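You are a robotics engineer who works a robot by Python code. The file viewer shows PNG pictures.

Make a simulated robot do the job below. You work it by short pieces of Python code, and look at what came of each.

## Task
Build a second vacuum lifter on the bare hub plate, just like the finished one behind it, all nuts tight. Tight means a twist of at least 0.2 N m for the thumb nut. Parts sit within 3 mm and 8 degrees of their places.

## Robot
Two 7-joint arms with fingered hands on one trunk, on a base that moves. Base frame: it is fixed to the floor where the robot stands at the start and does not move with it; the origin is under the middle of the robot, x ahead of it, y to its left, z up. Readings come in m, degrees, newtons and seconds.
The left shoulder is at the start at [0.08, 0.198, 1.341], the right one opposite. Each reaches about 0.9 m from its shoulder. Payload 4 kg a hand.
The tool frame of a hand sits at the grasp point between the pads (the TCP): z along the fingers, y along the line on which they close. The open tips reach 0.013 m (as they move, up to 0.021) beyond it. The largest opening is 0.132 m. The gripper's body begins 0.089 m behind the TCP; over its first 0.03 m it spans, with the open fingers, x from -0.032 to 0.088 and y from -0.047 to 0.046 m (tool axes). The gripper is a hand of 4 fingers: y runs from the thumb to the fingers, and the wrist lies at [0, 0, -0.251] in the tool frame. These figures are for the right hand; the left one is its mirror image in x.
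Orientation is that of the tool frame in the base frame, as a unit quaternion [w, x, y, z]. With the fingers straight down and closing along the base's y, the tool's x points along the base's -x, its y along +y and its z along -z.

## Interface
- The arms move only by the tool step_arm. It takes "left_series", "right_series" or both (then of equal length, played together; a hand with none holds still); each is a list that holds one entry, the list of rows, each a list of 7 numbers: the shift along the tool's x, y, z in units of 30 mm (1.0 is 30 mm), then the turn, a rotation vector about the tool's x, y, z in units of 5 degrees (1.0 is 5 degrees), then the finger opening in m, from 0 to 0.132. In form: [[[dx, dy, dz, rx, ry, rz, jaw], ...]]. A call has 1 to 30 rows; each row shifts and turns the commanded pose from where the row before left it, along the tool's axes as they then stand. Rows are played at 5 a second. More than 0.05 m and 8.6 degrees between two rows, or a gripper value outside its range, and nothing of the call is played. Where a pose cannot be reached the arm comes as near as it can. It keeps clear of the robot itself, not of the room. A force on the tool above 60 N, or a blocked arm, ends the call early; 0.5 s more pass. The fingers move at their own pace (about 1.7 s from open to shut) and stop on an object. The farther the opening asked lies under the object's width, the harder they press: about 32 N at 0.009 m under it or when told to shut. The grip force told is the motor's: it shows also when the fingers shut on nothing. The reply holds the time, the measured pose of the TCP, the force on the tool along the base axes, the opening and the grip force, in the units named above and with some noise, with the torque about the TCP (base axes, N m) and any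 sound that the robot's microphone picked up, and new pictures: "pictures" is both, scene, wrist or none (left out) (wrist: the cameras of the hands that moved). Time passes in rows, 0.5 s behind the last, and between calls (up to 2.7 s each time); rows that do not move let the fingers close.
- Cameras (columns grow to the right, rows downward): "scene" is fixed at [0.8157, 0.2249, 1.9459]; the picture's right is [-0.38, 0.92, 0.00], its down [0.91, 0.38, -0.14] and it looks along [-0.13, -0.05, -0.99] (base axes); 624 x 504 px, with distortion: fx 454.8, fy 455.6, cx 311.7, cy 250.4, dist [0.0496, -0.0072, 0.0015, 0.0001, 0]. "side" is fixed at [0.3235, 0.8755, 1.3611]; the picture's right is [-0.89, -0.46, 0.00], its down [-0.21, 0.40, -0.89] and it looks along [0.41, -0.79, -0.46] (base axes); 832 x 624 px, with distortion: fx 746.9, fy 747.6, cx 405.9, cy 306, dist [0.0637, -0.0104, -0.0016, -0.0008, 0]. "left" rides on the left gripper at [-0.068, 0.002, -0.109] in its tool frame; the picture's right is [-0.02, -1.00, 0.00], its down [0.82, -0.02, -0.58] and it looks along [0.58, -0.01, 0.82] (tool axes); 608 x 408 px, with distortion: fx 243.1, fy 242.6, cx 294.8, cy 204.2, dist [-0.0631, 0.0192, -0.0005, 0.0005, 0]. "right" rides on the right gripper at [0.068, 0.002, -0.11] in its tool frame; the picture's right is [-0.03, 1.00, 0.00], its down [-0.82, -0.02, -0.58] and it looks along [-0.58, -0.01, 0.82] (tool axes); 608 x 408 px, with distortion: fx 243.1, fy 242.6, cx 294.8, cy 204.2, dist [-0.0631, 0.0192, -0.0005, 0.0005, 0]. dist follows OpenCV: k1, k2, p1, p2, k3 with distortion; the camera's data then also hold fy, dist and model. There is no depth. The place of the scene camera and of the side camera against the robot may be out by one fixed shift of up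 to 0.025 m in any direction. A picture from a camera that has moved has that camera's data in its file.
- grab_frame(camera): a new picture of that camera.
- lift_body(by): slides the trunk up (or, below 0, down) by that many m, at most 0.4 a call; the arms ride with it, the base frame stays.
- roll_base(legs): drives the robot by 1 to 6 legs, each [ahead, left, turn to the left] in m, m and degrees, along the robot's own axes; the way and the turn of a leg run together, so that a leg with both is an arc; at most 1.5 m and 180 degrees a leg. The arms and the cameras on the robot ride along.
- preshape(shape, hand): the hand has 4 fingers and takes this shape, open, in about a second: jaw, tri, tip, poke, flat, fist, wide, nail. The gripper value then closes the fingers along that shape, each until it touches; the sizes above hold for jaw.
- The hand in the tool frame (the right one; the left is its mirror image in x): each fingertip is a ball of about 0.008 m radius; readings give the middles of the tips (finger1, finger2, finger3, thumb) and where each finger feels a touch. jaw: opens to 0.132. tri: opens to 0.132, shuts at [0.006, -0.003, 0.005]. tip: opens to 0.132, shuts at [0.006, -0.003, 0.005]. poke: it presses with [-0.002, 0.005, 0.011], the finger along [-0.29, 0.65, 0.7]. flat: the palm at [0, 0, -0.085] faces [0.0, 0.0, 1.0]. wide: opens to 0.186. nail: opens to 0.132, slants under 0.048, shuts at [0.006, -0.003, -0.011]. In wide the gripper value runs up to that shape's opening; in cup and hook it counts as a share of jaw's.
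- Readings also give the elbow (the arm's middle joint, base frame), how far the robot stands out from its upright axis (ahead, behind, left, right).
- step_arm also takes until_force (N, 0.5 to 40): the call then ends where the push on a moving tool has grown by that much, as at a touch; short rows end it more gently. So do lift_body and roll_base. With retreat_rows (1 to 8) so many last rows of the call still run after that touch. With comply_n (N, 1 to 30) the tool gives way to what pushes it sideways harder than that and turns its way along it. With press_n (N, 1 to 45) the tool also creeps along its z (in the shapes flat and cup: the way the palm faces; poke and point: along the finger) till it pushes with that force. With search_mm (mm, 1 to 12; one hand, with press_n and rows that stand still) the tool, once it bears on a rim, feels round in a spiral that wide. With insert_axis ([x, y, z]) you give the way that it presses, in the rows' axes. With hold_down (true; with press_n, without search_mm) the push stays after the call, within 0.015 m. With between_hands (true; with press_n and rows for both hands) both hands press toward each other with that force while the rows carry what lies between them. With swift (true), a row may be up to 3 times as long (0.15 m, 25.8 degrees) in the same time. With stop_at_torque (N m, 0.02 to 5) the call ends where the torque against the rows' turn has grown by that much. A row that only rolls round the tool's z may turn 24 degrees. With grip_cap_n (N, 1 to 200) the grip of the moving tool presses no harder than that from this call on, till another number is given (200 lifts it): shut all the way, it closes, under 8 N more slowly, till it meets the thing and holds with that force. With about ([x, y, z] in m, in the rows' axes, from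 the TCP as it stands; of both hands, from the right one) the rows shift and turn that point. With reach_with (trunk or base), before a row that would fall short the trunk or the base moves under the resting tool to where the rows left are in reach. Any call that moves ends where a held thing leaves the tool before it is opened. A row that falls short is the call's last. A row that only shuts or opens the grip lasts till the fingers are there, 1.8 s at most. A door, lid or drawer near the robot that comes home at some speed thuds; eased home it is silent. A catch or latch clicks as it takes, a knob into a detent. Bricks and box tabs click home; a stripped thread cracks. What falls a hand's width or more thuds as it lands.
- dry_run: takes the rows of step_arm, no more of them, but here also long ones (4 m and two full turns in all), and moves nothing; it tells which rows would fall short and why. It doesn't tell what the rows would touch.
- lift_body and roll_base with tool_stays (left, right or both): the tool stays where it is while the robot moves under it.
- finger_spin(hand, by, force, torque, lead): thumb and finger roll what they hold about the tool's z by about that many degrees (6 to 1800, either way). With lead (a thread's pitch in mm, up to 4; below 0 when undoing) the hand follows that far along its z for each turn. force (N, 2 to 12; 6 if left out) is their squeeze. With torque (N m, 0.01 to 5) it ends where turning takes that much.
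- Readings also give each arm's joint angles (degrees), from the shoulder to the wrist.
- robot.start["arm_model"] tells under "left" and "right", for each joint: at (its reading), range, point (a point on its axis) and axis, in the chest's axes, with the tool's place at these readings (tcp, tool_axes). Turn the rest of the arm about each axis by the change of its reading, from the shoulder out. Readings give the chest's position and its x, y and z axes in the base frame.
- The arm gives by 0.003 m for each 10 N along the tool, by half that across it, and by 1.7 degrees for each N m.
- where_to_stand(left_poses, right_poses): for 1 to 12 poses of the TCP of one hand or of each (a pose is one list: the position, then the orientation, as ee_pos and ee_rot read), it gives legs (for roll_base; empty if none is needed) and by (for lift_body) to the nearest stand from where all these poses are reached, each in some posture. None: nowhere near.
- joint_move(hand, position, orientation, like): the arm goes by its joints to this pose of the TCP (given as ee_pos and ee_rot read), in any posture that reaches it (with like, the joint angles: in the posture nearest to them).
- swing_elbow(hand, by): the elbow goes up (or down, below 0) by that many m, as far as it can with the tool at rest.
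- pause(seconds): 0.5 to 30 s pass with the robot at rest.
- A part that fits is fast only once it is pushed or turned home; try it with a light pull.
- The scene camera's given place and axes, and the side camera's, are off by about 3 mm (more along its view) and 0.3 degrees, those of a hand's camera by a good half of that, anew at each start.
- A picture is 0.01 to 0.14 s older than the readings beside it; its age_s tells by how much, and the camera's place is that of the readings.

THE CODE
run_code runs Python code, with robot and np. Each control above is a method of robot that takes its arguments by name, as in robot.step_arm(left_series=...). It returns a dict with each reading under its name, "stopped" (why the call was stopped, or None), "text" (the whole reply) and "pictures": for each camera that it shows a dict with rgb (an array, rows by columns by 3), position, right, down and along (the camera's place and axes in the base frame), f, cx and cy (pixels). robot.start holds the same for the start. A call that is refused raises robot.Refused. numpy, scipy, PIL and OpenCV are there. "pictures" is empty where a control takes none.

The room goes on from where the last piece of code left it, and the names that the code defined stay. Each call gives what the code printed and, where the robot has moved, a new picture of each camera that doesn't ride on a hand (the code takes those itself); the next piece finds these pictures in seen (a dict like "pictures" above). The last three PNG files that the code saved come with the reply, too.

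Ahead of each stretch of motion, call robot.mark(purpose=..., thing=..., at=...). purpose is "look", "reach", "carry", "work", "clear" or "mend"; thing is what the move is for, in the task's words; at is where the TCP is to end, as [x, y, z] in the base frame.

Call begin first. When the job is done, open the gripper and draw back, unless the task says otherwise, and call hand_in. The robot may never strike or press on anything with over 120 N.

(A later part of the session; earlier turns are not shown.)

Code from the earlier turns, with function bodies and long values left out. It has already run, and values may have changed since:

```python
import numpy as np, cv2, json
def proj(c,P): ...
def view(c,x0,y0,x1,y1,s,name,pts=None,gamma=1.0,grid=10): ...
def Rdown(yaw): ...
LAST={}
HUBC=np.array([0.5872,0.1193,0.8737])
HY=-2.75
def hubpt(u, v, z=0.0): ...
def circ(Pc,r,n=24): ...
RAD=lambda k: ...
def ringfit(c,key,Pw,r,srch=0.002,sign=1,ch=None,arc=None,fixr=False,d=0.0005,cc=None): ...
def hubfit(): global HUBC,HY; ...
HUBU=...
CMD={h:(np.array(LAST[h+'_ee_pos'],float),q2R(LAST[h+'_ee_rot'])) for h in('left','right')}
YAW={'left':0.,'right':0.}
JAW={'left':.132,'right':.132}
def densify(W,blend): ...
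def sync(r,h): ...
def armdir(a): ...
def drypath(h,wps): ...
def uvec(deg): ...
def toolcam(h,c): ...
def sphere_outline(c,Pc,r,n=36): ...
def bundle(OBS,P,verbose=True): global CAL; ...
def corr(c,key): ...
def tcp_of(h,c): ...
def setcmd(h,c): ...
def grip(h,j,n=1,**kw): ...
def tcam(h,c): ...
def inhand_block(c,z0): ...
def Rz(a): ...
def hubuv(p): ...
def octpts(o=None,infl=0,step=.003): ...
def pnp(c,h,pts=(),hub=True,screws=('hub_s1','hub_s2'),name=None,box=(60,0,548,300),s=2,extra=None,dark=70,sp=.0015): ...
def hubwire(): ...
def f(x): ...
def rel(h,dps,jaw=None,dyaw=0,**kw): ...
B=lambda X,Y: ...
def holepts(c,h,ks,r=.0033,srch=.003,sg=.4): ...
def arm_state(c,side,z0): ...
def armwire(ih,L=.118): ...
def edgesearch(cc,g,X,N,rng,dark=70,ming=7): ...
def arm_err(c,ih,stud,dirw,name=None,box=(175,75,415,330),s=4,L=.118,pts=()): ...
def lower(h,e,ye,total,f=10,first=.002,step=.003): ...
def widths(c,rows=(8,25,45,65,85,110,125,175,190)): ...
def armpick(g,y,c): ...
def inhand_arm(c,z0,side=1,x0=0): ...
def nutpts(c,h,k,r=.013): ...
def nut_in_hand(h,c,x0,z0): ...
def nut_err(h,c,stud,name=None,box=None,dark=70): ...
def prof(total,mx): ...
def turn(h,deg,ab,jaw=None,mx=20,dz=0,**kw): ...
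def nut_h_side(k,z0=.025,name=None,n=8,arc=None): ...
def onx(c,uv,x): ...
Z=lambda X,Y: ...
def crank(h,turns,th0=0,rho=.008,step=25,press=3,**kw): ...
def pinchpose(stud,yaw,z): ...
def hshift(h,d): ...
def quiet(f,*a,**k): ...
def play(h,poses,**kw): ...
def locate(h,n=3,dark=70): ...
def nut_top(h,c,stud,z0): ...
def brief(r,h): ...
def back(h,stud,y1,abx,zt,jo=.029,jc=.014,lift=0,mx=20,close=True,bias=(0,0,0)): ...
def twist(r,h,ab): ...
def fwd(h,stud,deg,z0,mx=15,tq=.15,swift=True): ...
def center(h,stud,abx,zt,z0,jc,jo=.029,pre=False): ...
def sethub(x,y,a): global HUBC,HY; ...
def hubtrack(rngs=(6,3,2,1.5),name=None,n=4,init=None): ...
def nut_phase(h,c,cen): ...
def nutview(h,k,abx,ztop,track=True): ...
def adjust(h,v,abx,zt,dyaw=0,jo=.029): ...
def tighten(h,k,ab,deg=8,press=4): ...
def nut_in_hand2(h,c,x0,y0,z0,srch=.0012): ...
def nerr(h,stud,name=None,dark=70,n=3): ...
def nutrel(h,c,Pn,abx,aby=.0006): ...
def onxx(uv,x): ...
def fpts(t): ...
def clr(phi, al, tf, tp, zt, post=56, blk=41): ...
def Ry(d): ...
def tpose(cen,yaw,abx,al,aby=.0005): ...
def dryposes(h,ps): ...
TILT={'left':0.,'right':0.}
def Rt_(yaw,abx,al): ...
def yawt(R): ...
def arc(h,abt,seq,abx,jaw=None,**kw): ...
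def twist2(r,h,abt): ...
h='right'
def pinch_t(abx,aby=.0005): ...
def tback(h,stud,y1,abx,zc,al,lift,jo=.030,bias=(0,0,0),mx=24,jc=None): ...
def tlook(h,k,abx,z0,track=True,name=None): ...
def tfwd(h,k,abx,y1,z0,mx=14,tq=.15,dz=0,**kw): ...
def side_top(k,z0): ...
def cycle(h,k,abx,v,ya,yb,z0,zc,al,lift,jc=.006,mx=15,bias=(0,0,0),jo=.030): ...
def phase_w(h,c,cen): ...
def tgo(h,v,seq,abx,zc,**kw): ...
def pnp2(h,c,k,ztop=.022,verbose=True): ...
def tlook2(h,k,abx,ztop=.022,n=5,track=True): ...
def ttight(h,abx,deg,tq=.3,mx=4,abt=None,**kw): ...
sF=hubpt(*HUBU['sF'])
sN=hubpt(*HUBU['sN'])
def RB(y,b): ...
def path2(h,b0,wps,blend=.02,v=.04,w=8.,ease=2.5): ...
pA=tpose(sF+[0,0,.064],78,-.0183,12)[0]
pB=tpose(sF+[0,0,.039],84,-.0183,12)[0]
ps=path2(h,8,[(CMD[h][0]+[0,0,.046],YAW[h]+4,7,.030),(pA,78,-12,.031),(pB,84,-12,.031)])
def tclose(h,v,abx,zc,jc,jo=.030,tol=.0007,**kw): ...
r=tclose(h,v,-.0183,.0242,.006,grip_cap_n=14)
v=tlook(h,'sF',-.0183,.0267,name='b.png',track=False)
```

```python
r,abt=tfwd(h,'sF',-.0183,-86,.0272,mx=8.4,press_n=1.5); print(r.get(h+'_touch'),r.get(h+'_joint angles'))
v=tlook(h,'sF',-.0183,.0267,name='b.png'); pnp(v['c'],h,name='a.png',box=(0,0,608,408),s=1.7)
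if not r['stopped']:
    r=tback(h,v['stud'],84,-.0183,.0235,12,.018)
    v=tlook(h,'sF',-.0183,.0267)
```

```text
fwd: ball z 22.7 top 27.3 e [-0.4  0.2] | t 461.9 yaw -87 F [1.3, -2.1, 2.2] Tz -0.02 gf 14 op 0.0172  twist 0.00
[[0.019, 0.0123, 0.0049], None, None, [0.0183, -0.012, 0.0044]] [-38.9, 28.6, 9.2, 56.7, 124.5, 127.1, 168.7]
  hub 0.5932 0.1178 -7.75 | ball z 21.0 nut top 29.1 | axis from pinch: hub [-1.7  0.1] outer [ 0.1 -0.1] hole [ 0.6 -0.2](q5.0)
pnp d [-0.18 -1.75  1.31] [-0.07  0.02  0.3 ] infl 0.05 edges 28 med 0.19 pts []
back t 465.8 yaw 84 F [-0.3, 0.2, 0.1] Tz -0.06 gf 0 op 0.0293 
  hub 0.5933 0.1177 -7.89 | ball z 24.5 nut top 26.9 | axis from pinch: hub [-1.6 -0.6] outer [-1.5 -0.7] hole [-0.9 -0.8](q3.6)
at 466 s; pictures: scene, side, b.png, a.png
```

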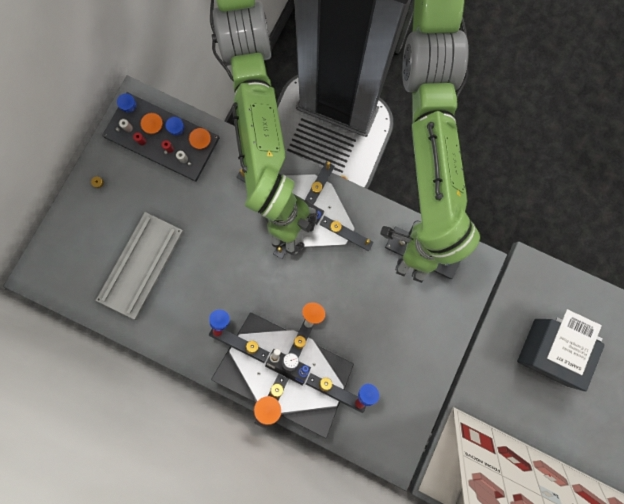

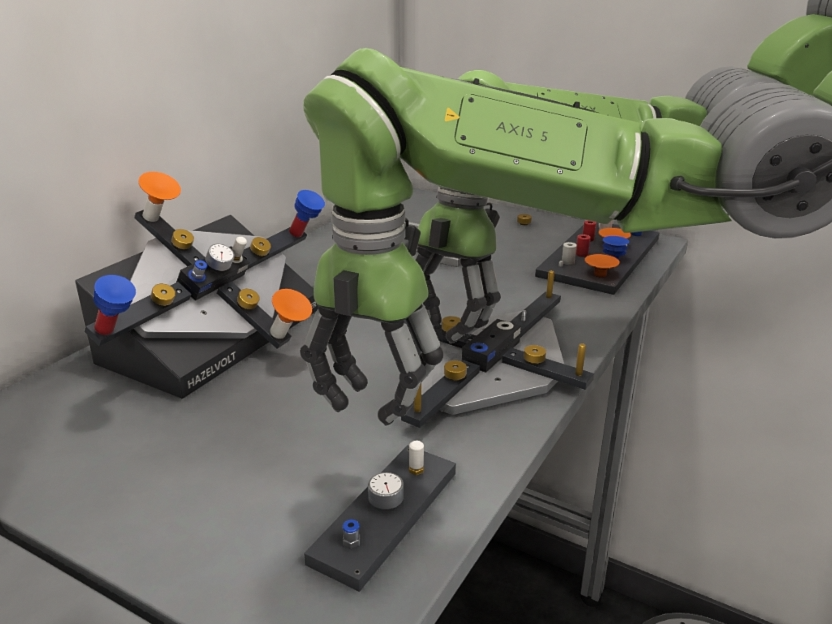

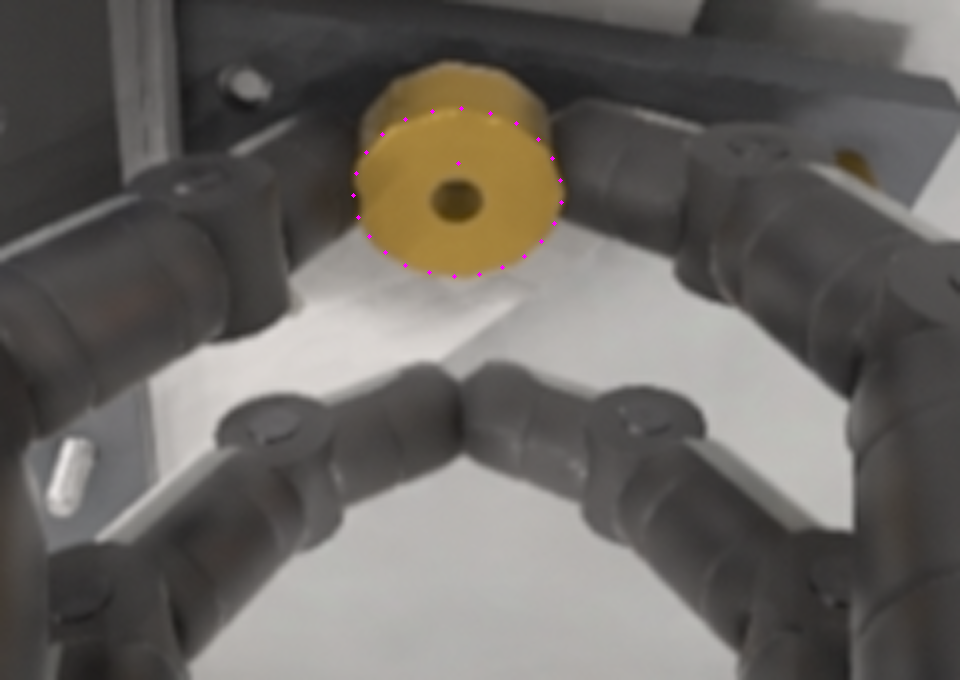

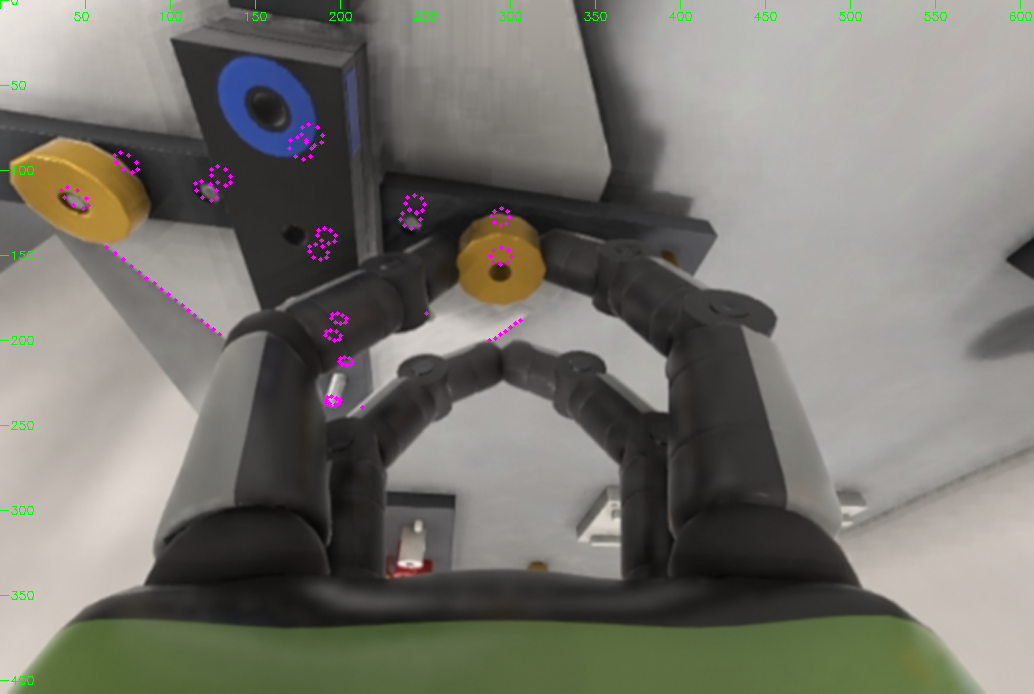

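```python
def swingback(h,C0,y1,abx,al,lift,jo=.030,mx=24,jc=None):
    p,R0=CMD[h]; y0=YAW[h]; a0=TILT[h]; abt=pinch_t(abx); c0=p+R0@abt; c1=C0+Rt_(y1,abx,al)@abt; ps=[(p,R0,jo)]; D=y1-y0
    if lift:
        n=int(np.ceil((D-26)/mx)); ys=np.r_[0,6,6+(D-26)*np.arange(1,n+1)/n,D-7,D-1,D]; ls=np.r_[.45,.92,np.ones(n-1),.88,.45,.1,0]*lift
    else:
        ys=np.cumsum(prof(D,mx)); ls=ys*0
    for s,l in zip(ys,ls):
        g=min(1,s/D*2); R=Rt_(y0+s,abx,a0+(al-a0)*min(1,s/D*4)); ps.append((c0*(1-g)+c1*g+[0,0,l]-R@abt,R,jo))
    if jc is not None: ps+=[ps[-1],(ps[-1][0],ps[-1][1],jc)]
    r=play(h,ps,swift=True); YAW[h]=y1; TILT[h]=al; print('back',brief(r,h)); return r
def cycle2(h,k,abx,v,ya,yb,z0,zc,al,lift,jc=.006,mx=15,jo=.030,tq=.13):
    hb=np.r_[HUBC[:2]]
    r=tclose(h,v,abx,zc,jc,jo=jo,tol=.0009)
    if r is None or r['stopped']: return None
    C0,R0=CMD[h]
    r,abt=tfwd(h,k,abx,yb,z0,mx=mx,tq=tq)
    if r['stopped']: print(r.get(h+'_touch')); return None
    CMD[h]=(C0+R0@abt-CMD[h][1]@abt,CMD[h][1])
    r=swingback(h,C0+R0@pinch_t(abx)-Rt_(ya,abx,al)@pinch_t(abx),ya,abx,al,lift,jo=jo)
    if r['stopped']: return None
    v=tlook(h,k,abx,z0-.0004)
    if np.linalg.norm(HUBC[:2]-hb)>.001: print('hub moved'); return None
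    return v
z0=.0268
for i in range(4):
    v2=cycle2(h,'sF',-.0183,v,84,-86,z0,.0236,12,.018)
    if v2 is None: break
    v=v2; z0-=.00045
view(v['c'],180,110,420,280,4,'a.png',grid=0,gamma=.8)
```

```text
close [ 0.5 -1.6 -0.9] moved t 467.3 yaw 84 F [-1.3, 1.3, -0.4] Tz -0.01 gf 14 op 0.0201 
  fwd: ball z 22.6 top 26.8 e [-1.   0.2] | t 470.4 yaw -86 F [0.9, 1.1, -0.2] Tz 0.02 gf 14 op 0.0174  twist 0.04
back t 474.2 yaw 84 F [-0.2, -0.5, 0.0] Tz 0.03 gf 0 op 0.0295 
  hub 0.5933 0.1178 -7.89 | ball z 21.9 nut top 26.8 | axis from pinch: hub [-0.4  0.3] outer [-0.2  0.1] hole [0.4 0.2](q3.8)
  close [-0.2 -0.3  1.7] moved t 475.9 yaw 84 F [0.1, -0.1, -0.7] Tz 0.02 gf 14 op 0.0175 
  fwd: ball z 22.8 top 26.4 e [-0.4 -0.2] | t 479.5 yaw -86 F [-0.2, -0.4, -1.8] Tz 0.04 gf 14 op 0.0169  twist 0.04
back t 483.8 yaw 84 F [0.1, 0.0, 0.4] Tz -0.03 gf 0 op 0.0296 
  hub 0.5933 0.1177 -7.88 | ball z 25.0 nut top 25.8 | axis from pinch: hub [-0.7  0. ] outer [-0.8 -0.1] hole [-0.1 -0.2](q3.5)
  close [-0.1 -0.7 -1.4] moved t 485.5 yaw 84 F [2.2, 0.1, -1.1] Tz 0.03 gf 14 op 0.0190 
  fwd: ball z 22.5 top 25.8 e [0.1 0.2] | t 488.6 yaw -86 F [-0.4, -1.8, 0.3] Tz 0.04 gf 14 op 0.0180  twist 0.03
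back t 492.3 yaw 84 F [-0.4, 0.7, 1.6] Tz 0.01 gf 0 op 0.0296 
  hub 0.5933 0.1178 -7.90 | ball z 22.9 nut top 25.3 | axis from pinch: hub [ 0.3 -0.3] outer [ 0.2 -0.2] hole [ 0.7 -0.2](q3.8)
  close [0.3 0.2 0.7]  t 493.3 yaw 84 F [-1.2, -0.2, -0.4] Tz -0.02 gf 14 op 0.0205 
  fwd: ball z 22.4 top 25.2 e [0.4 0.2] | t 496.3 yaw -87 F [1.6, 0.7, -0.7] Tz 0.01 gf 14 op 0.0177  twist 0.04
back t 500.0 yaw 84 F [-0.5, -0.5, 0.7] Tz 0.01 gf 0 op 0.0301 
  hub 0.5933 0.1178 -7.90 | ball z 22.7 nut top 25.0 | axis from pinch: hub [-0.2 -0.5] outer [-0.2 -0.6] hole [ 0.4 -0.7](q3.1)
at 500 s; pictures: scene, side, a.png
```

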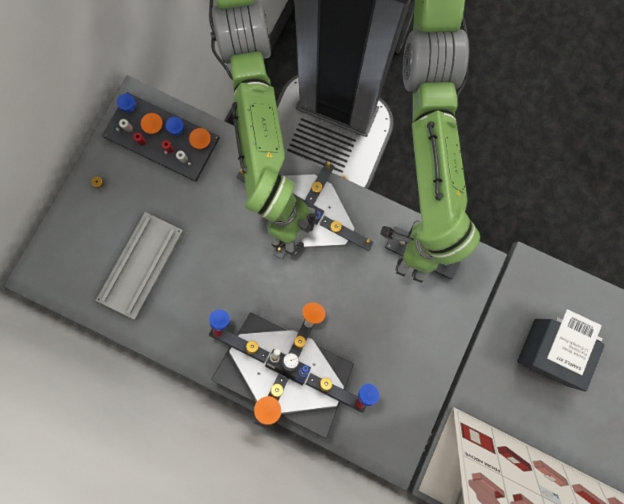

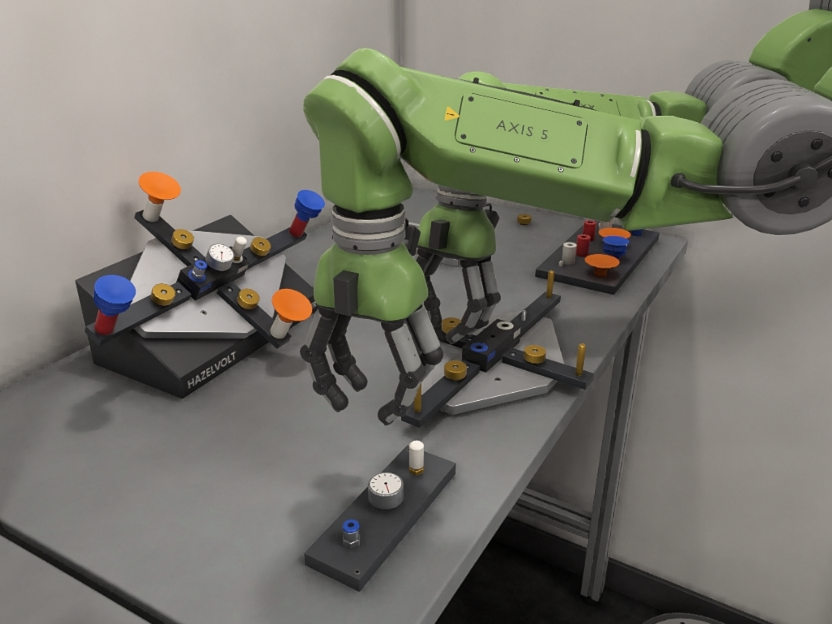

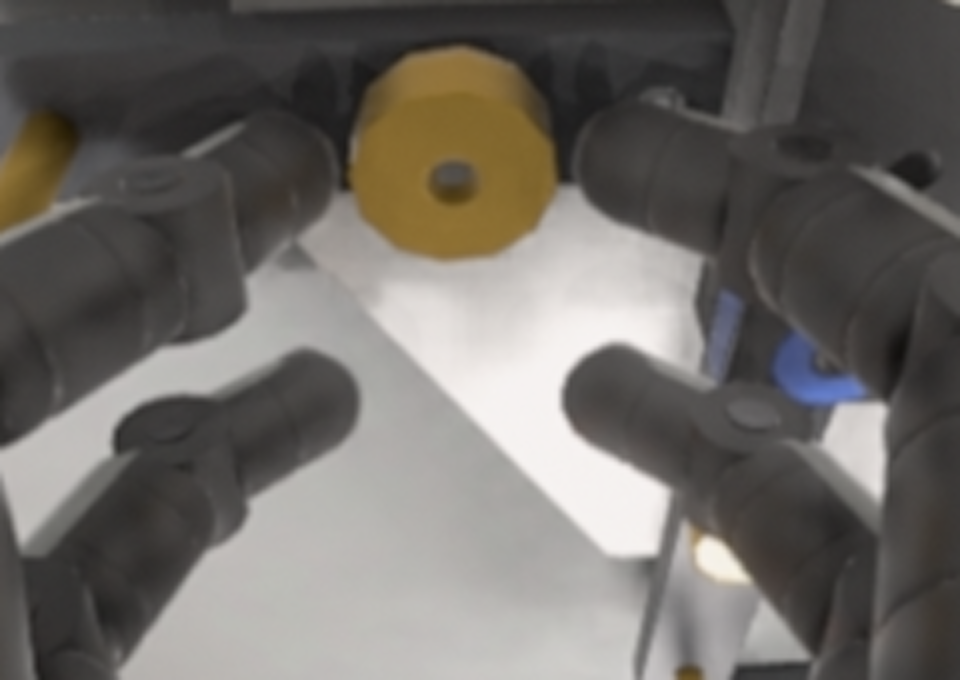

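```python
z0=.0249
for i in range(5):
    v2=cycle2(h,'sF',-.0183,v,84,-86,z0,.0229,12,.018,mx=15 if i<3 else 11)
    if v2 is None: break
    v=v2; z0-=.00048
v=tlook(h,'sF',-.0183,.0228,name='a.png'); print(YAW[h],TILT[h])
```

```text
close [ 0.5 -0.3  0.2]  t 501.1 yaw 84 F [-0.8, 0.2, 0.1] Tz 0.00 gf 14 op 0.0198 
  fwd: ball z 22.4 top 25.1 e [ 0.1 -0.6] | t 504.8 yaw -86 F [-0.8, -1.9, -0.8] Tz 0.04 gf 14 op 0.0176  twist 0.02
back t 509.2 yaw 84 F [-0.8, -0.4, -0.8] Tz -0.01 gf 0 op 0.0284 
  hub 0.5933 0.1178 -7.90 | ball z 22.4 nut top 24.9 | axis from pinch: hub [-0.2  0.6] outer [0.  0.4] hole [0.5 0.4](q2.4)
  close [-0.5 -0.   0.5]  t 510.2 yaw 84 F [0.4, 0.6, 0.5] Tz 0.01 gf 14 op 0.0181 
  fwd: ball z 21.6 top 24.4 e [0.3 0. ] | t 513.8 yaw -86 F [1.1, -2.5, -2.3] Tz 0.03 gf 14 op 0.0177  twist 0.05
back t 518.1 yaw 83 F [0.0, -0.6, 1.0] Tz -0.02 gf 0 op 0.0293 
  hub 0.5933 0.1178 -7.91 | ball z 23.2 nut top 24.1 | axis from pinch: hub [ 0.5 -0. ] outer [ 0.5 -0.2] hole [ 1.  -0.2](q2.3)
  close [ 0.2  0.5 -0.3]  t 519.2 yaw 83 F [-1.1, 0.1, 0.1] Tz 0.02 gf 14 op 0.0186 
  fwd: ball z 21.7 top 24.4 e [ 0.7 -0.5] | t 522.3 yaw -87 F [0.3, -4.2, -0.3] Tz 0.01 gf 14 op 0.0169  twist 0.01
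back t 525.9 yaw 84 F [-0.1, -0.8, -0.2] Tz 0.00 gf 0 op 0.0287 
  hub 0.5927 0.1191 -7.87 | ball z 22.8 nut top 23.5 | axis from pinch: hub [-0.6 -0.5] outer [-0.6 -0.6] hole [-0.2 -0.6](q2.6)
hub moved
  hub 0.5927 0.1191 -7.88 | ball z 22.7 nut top 23.5 | axis from pinch: hub [-0.6 -0.5] outer [-0.1 -0.6] hole [ 0.3 -0.7](q2.5)
84 12
at 526 s; pictures: scene, side, a.png
```

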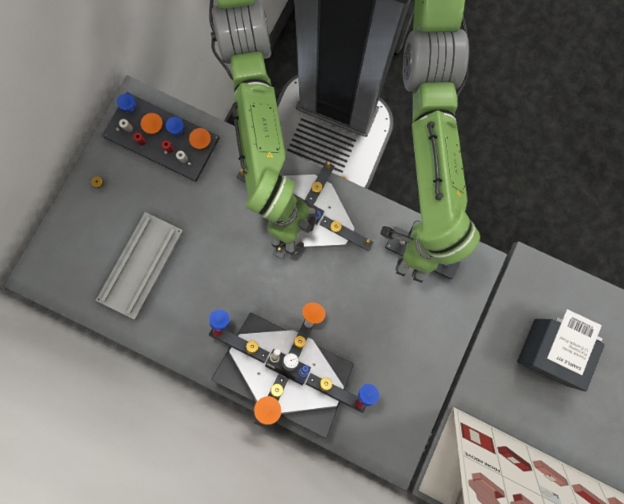

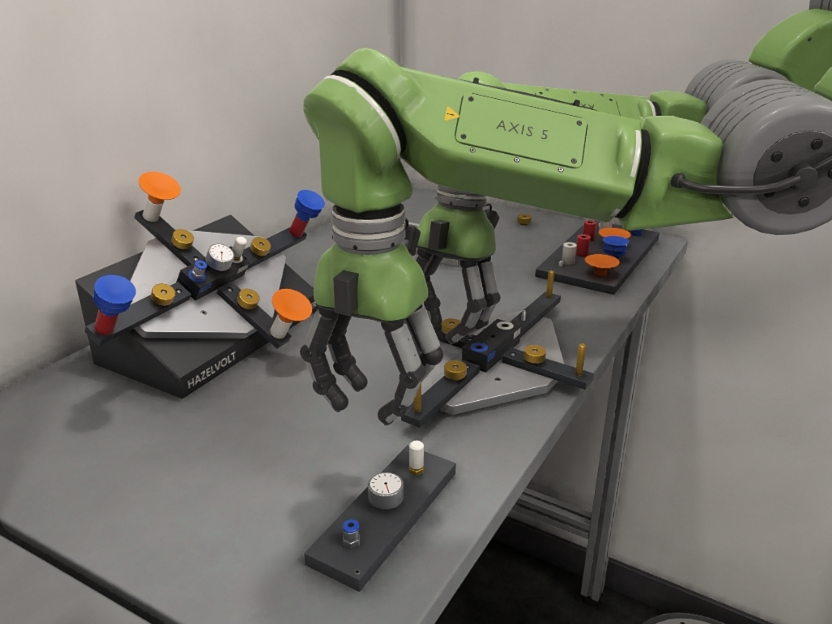

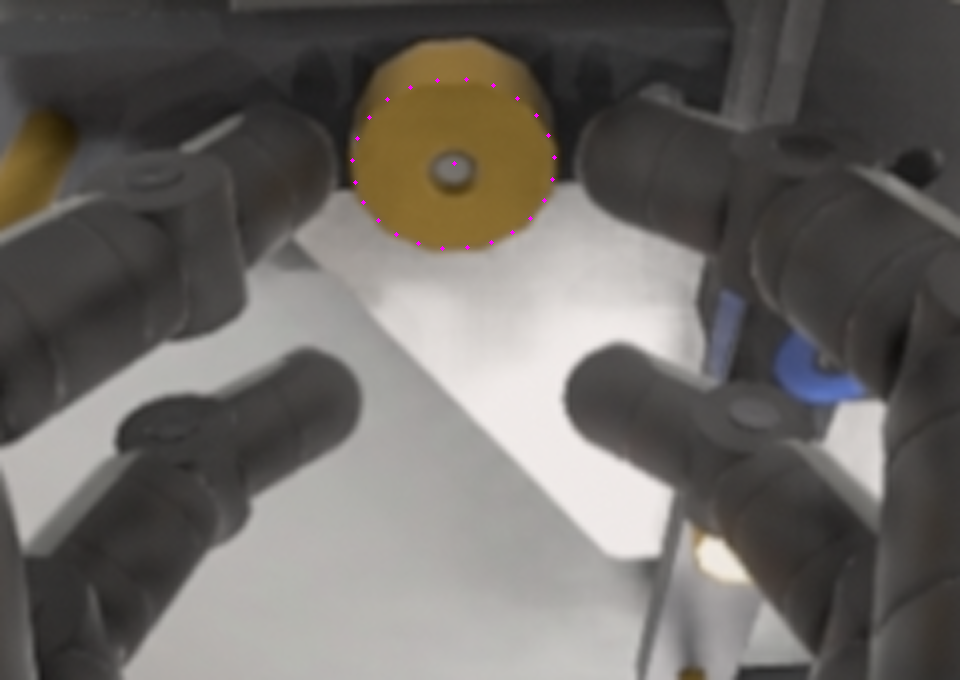

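```python
hubtrack((1.5,1.2),None,4,init=(.5934,.1178,-7.85))
def tlook(h,k,abx,z0,track=True,name=None):
    if track: quiet(hubtrack,(2,1.5),None,2)
    stud=hubpt(*HUBU[k]); c,p,Rt=locate(h); zt,Pc=nut_top(h,c,stud,z0); pc=p+Rt@pinch_t(abx)
    Ph,rh,qh=ringfit(c,h,stud+[0,0,z0],.0033,.002)
    Rw=Rz(YAW[h]); e1=Rw.T@(stud-pc); e2=Rw.T@(Pc-pc); e3=Rw.T@(Ph-pc)
    print('  hub %.4f %.4f %.2f | ball z %.1f nut top %.1f | axis from pinch: hub %s outer %s hole %s(q%.1f)'%(HUBC[0],HUBC[1],HY,-e1[2]*1000,zt*1000,np.round(e1[:2]*1000,1),np.round(e2[:2]*1000,1),np.round(e3[:2]*1000,1),qh))
    if name: view(c,180,110,420,280,4,name,pts=np.vstack([proj(corr(c,h),circ(Pc,.0127)),proj(corr(c,h),[stud+[0,0,.022]])]),grid=0,gamma=.8)
    return dict(c=c,p=p,Rt=Rt,stud=stud,pc=pc,zt=zt,Pc=Pc,Ph=Ph,qh=qh)
z0=.0234; v=tlook(h,'sF',-.0183,z0)
for i in range(2):
    v2=cycle2(h,'sF',-.0183,v,84,-86,z0,.0225,12,.018,mx=12 if i<1 else 9,tq=.11)
    if v2 is None: break
    v=v2; z0-=.00048
v=tlook(h,'sF',-.0183,.0228,name='a.png'); print(YAW[h],TILT[h])
```

```text
hub [ 0.5933  0.1178 -7.9352] moved [ 0.63 -1.32 -0.06] edges [116, 61] med 0.09
  hub 0.5932 0.1179 -7.91 | ball z 22.8 nut top 23.6 | axis from pinch: hub [-0.6 -0.5] outer [-0.5 -0.6] hole [-0.1 -0.6](q2.7)
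  close [ 0.5 -0.6 -0.3]  t 527.0 yaw 84 F [0.5, 1.7, -0.7] Tz -0.03 gf 9 op 0.0176 
  fwd: ball z 21.9 top 23.6 e [-1.2  0. ] | t 530.9 yaw -81 F [2.8, -0.5, 0.1] Tz 0.08 gf 14 op 0.0163 stopped in row 16 (right hand): the torque grew by the amount asked; the commanded pose is now the measured on twist 0.13
[[0.0186, 0.0131, 0.0047], None, None, [0.019, -0.011, 0.0055]]
  hub 0.5933 0.1178 -7.78 | ball z 22.4 nut top 23.6 | axis from pinch: hub [-1.5  0.2] outer [-0.9  0.3] hole [-0.6  0.4](q3.8)
-81.45433747547011 12.93421615919682
at 531 s; pictures: scene, side, a.png
```

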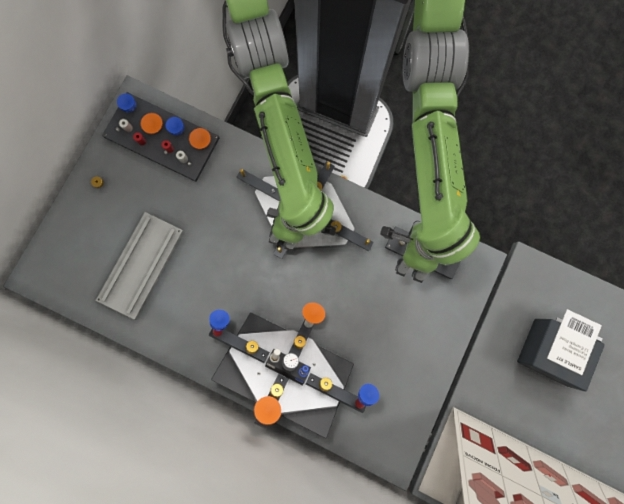

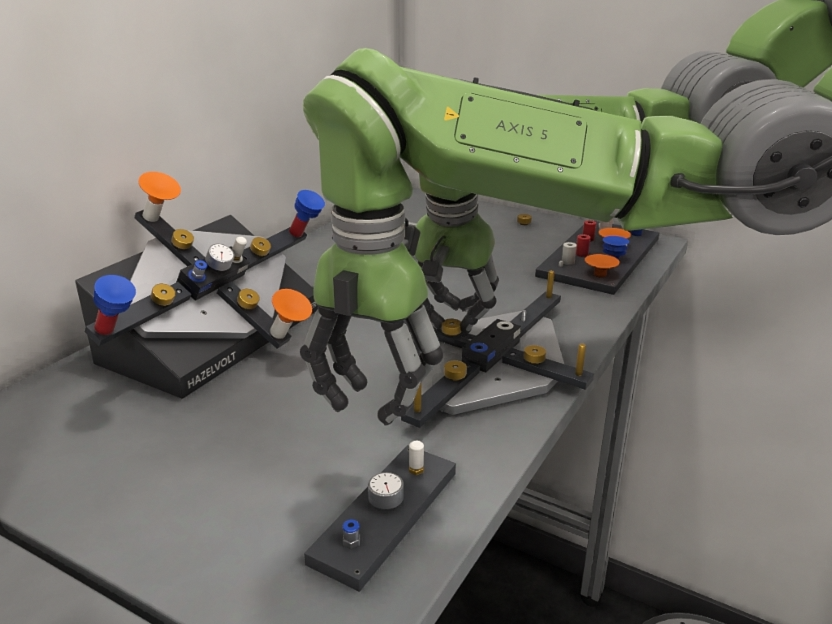

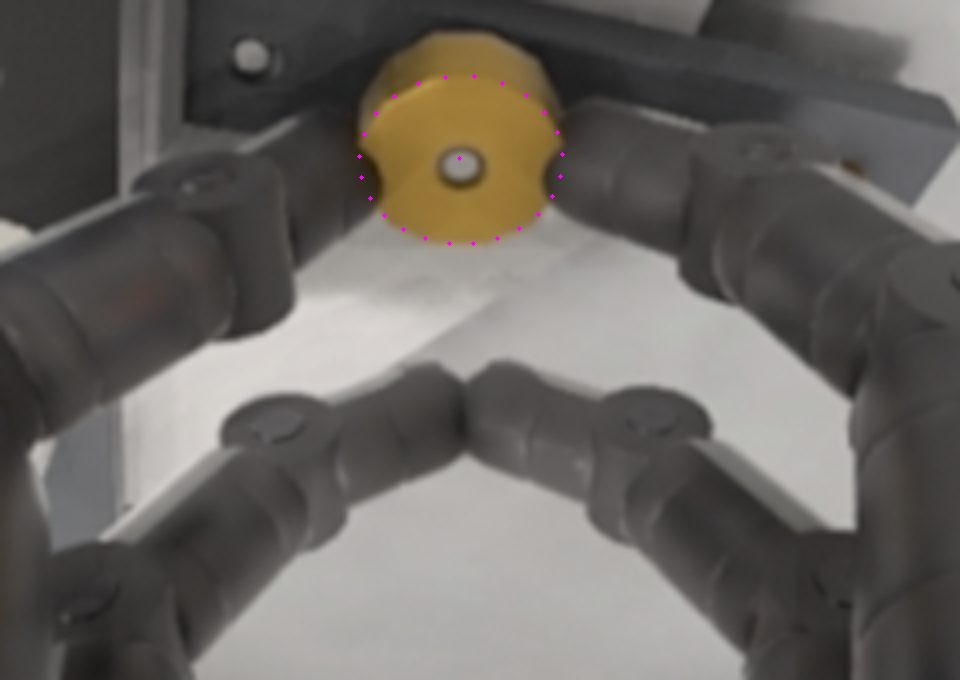

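```python
ph,am=phase_w(h,v['c'],v['Pc']); print(ph,am)
yt=(ph+9)%30-9; print('yaw',yt)
y0=YAW[h]; v['Pc']=(v['stud']+v['Pc'])/2
seq=[(y0,12.9,0,.030,0),(y0,12.5,.008,.030,0),(y0+6,12,.0165,.030,0),(y0+28,12,.018,.030,.2),(y0+50,11,.017,.030,.5),((y0+50+yt)/2+4,9,.011,.030,.8),(yt-2,8,.004,.030,1),(yt,8,0,.030,1)]
r=tgo(h,v,seq,-.0183,.0195,swift=True)
v=tlook2(h,'sF',-.0183)
view(v['c'],180,80,420,250,4,'a.png',grid=0,gamma=.8); pnp(v['c'],h,name='b.png',box=(0,0,608,408),s=1.7)
```

```text
25.07972510473357 0.07562963937215661
yaw -4.920274895266431
tgo t 533.8 yaw -4 F [0.1, -0.1, 0.4] Tz 0.02 gf 0 op 0.0297 
pnp d [ 0.63  1.   -0.24] [-0.06 -0.02 -0.36] infl -0.38 edges 54 med 0.08 pts [-2.5 -8.3  1.  13.9 -0.1 -0.3]
  hub 0.5932 0.1178 -7.87 ball z 19.0 axis from pinch [0.4 0.8] r 13.03 flats 7 (0.13) yaw -4.9
pnp d [ 0.54  0.72 -0.29] [ 0.02 -0.05 -0.29] infl -0.40 edges 55 med 0.05 pts [ 0.1 -0.5]
at 534 s; pictures: scene, side, a.png, b.png
```

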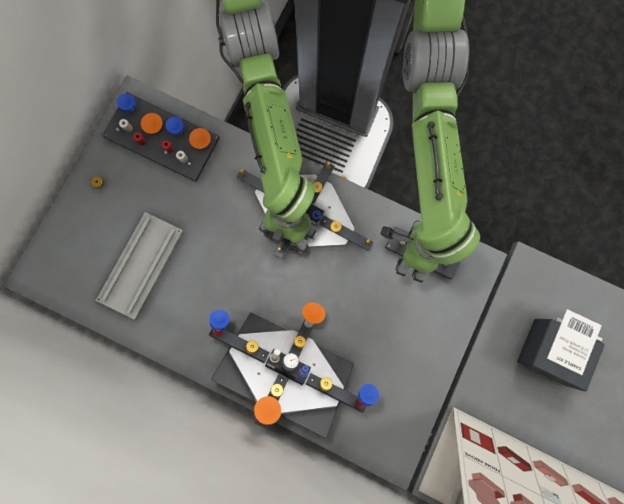

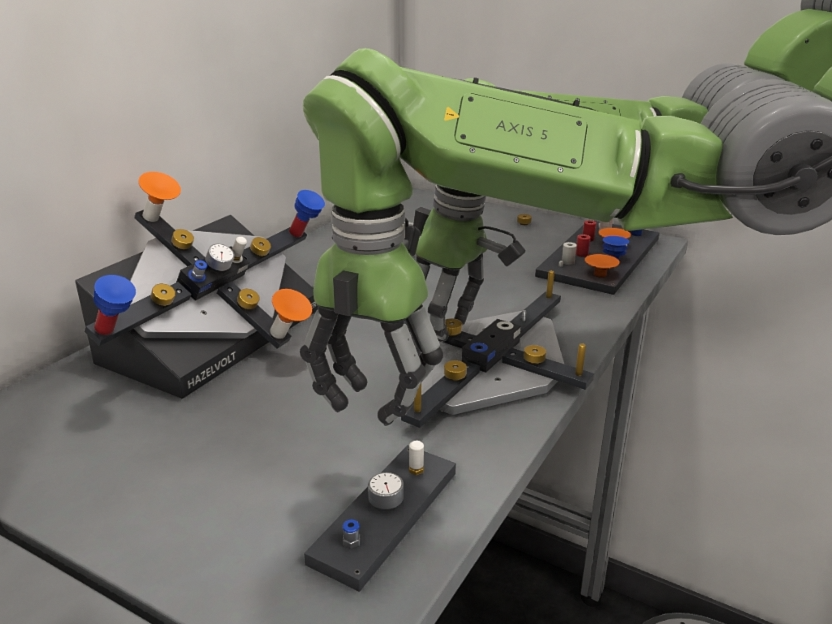

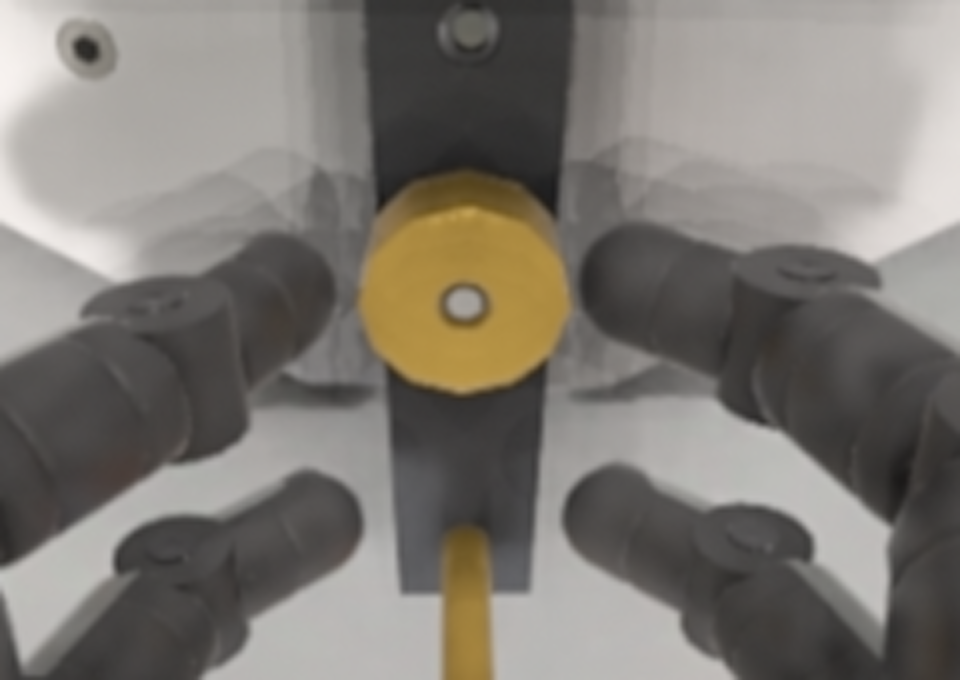

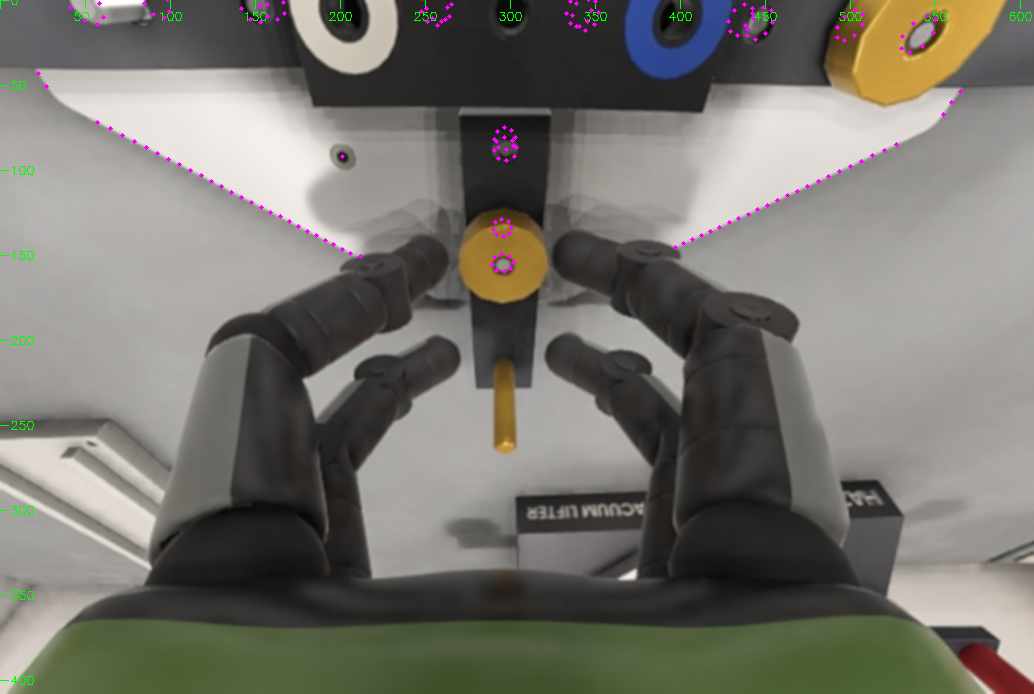

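```python
v['stud']=v['Pc']-[0,0,.022]
r=tgo(h,v,[(2,8,0,.030,.5),(8.5,8,0,.030,1)],-.0183,.0190)
v=tlook2(h,'sF',-.0183)
view(v['c'],180,80,420,250,4,'a.png',grid=0,gamma=.8)
e=Rz(YAW[h]).T@(v['Pc']-v['pc'])
if np.hypot(*e[:2])<.0015:
    p0,R0=CMD[h]; d=Rz(YAW[h])@np.array([e[0],e[1],0])*.7*(np.hypot(*e[:2])>.0006)
    r=play(h,([(p0+d,R0,.030)]*2 if d.any() else [])+[(p0+d,R0,.007)],grip_cap_n=200); print(brief(r,h),r[h+'_touch'],r[h+'_fingertips'])
    v=tlook2(h,'sF',-.0183); view(v['c'],180,80,420,250,4,'b.png',grid=0,gamma=.8)
```

```text
tgo t 534.6 yaw 9 F [-0.6, 0.1, -0.2] Tz 0.02 gf 0 op 0.0297 
pnp d [-1.44 -1.11  0.1 ] [ 0.07  0.01 -0.06] infl -1.22 edges 52 med 0.05 pts [-0.1 -0.7 -0.2  4.8]
  hub 0.5932 0.1178 -7.90 ball z 17.9 axis from pinch [-0.3  1. ] r 12.97 flats 8 (0.15) yaw 8.7
t 536.2 yaw 9 F [1.2, -2.6, 0.0] Tz 0.14 gf 32 op 0.0177  [[0.0179, 0.0134, 0.0043], None, None, [0.0186, -0.0107, 0.0041]] [[0.0182, 0.0162, 0.0036], [-0.0186, 0.0041, 0.0003], [-0.0174, -0.0041, 0.0004], [0.0185, -0.016, 0.0037]]
pnp d [-0.36 -0.32 -0.35] [ 0.07 -0.02 -0.15] infl -1.19 edges 52 med 0.05 pts [-0.  -0.8 -0.3  4.5]
  hub 0.5932 0.1178 -7.89 ball z 17.6 axis from pinch [0.2 0.5] r 12.86 flats 7 (0.05) yaw 8.7
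at 536 s; pictures: scene, side, a.png, b.png
```

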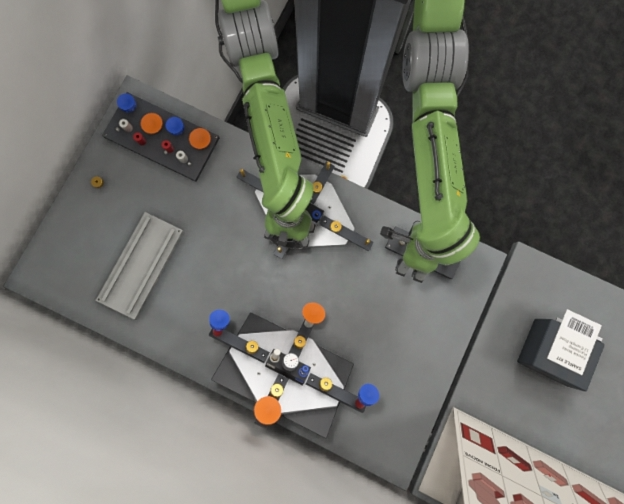

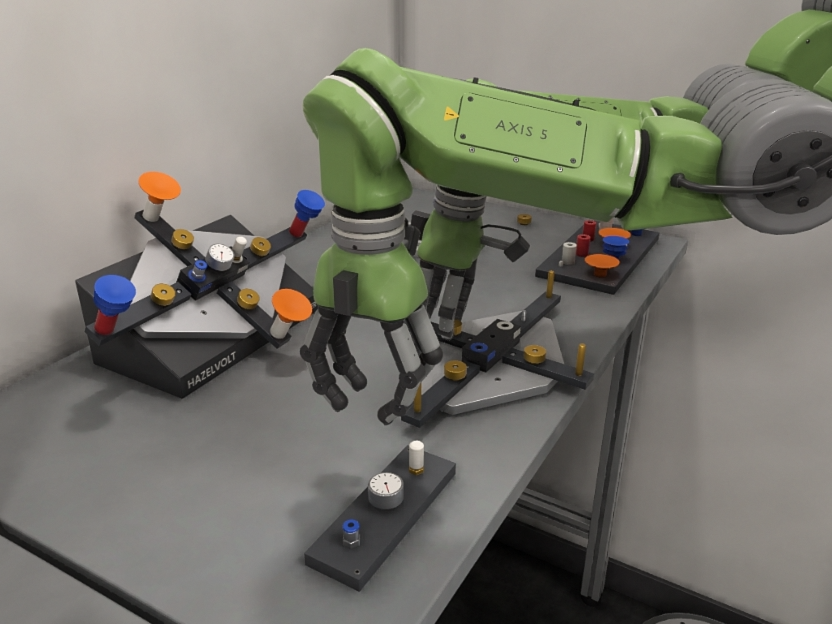

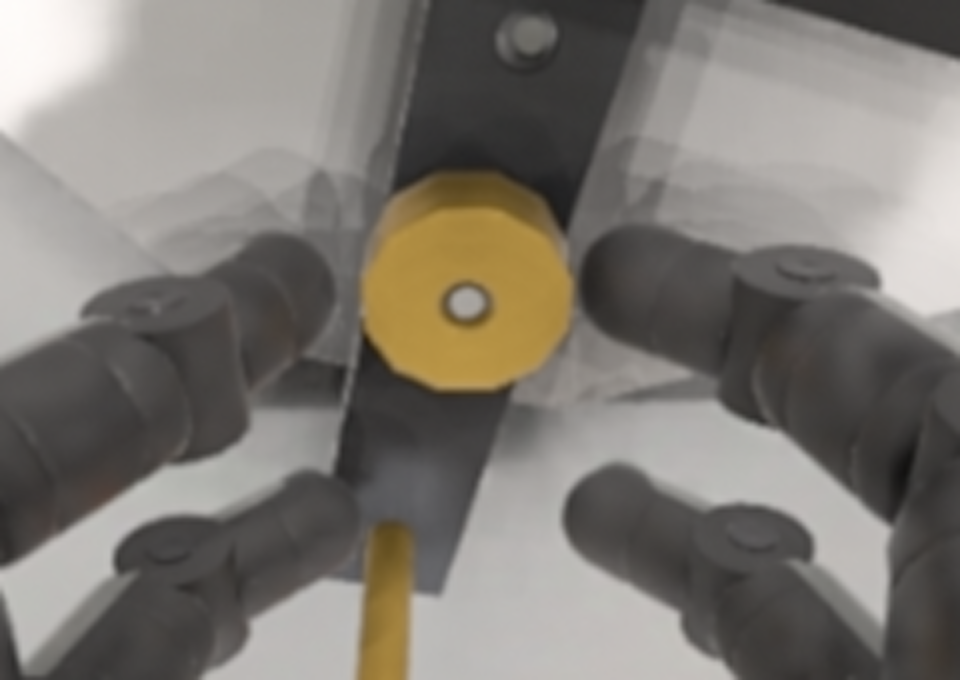

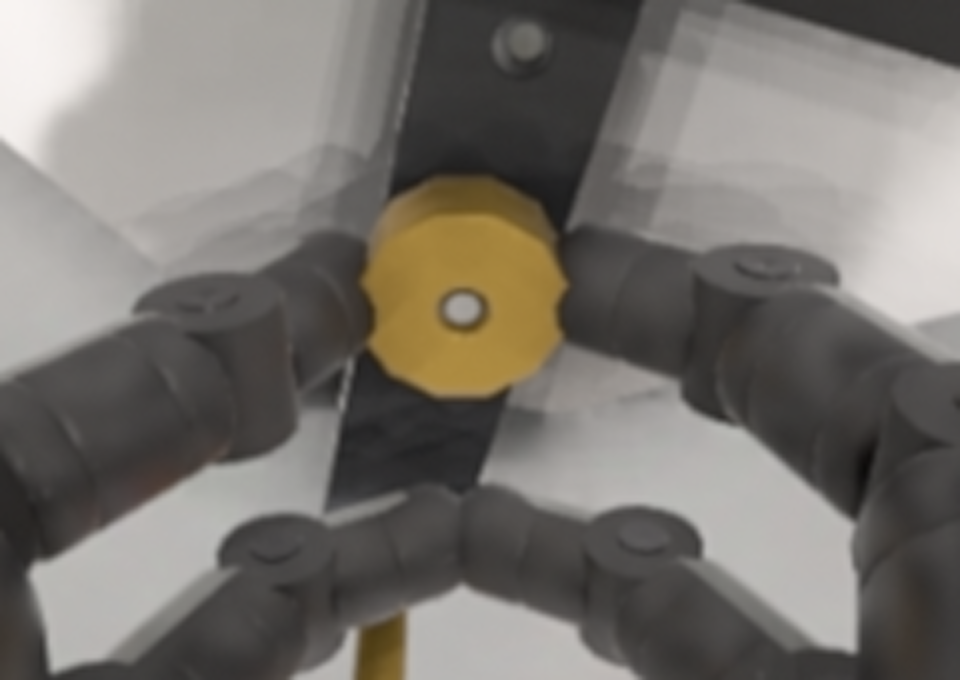

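```python
abt=pinch_t(-.0182,.0006)
r,tw=ttight(h,-.0183,13,tq=.25,abt=abt)
for i in range(3):
    if r['stopped'] or tw>.31 or np.hypot(*r[h+'_ft_force'][:2])>4.5: break
    r,tw=ttight(h,-.0183,5,tq=.2,abt=abt)
v=tlook2(h,'sF',-.0183); view(v['c'],180,80,420,250,4,'b.png',grid=0,gamma=.8)
```

```text
t 537.5 yaw -4 F [1.1, -2.6, 0.2] Tz 0.29 gf 32 op 0.0177  twist 0.25 [[0.0183, 0.0136, 0.0037], None, None, [0.0183, -0.0104, 0.0043]]
t 538.2 yaw -9 F [2.3, -1.5, 0.7] Tz 0.26 gf 32 op 0.0177  twist 0.24 [[0.018, 0.0138, 0.004], None, None, [0.0193, -0.0113, 0.0037]]
t 538.8 yaw -14 F [1.7, -2.4, -0.8] Tz 0.33 gf 32 op 0.0177  twist 0.30 [[0.0171, 0.0125, 0.0042], None, None, [0.0194, -0.011, 0.0035]]
t 539.6 yaw -19 F [1.9, -2.4, -0.1] Tz 0.35 gf 32 op 0.0177  twist 0.32 [[0.0184, 0.0128, 0.0044], None, None, [0.0187, -0.0115, 0.0039]]
pnp d [-0.88 -1.48 -0.14] [-0.03  0.    0.11] infl -1.14 edges 50 med 0.04 pts [-0.  -0.7 -0.2  3.8]
  hub 0.5932 0.1178 -7.87 ball z 17.8 axis from pinch [0.6 0.5] r 12.87 flats 16 (0.07) yaw -18.5
at 540 s; pictures: scene, side, b.png
```

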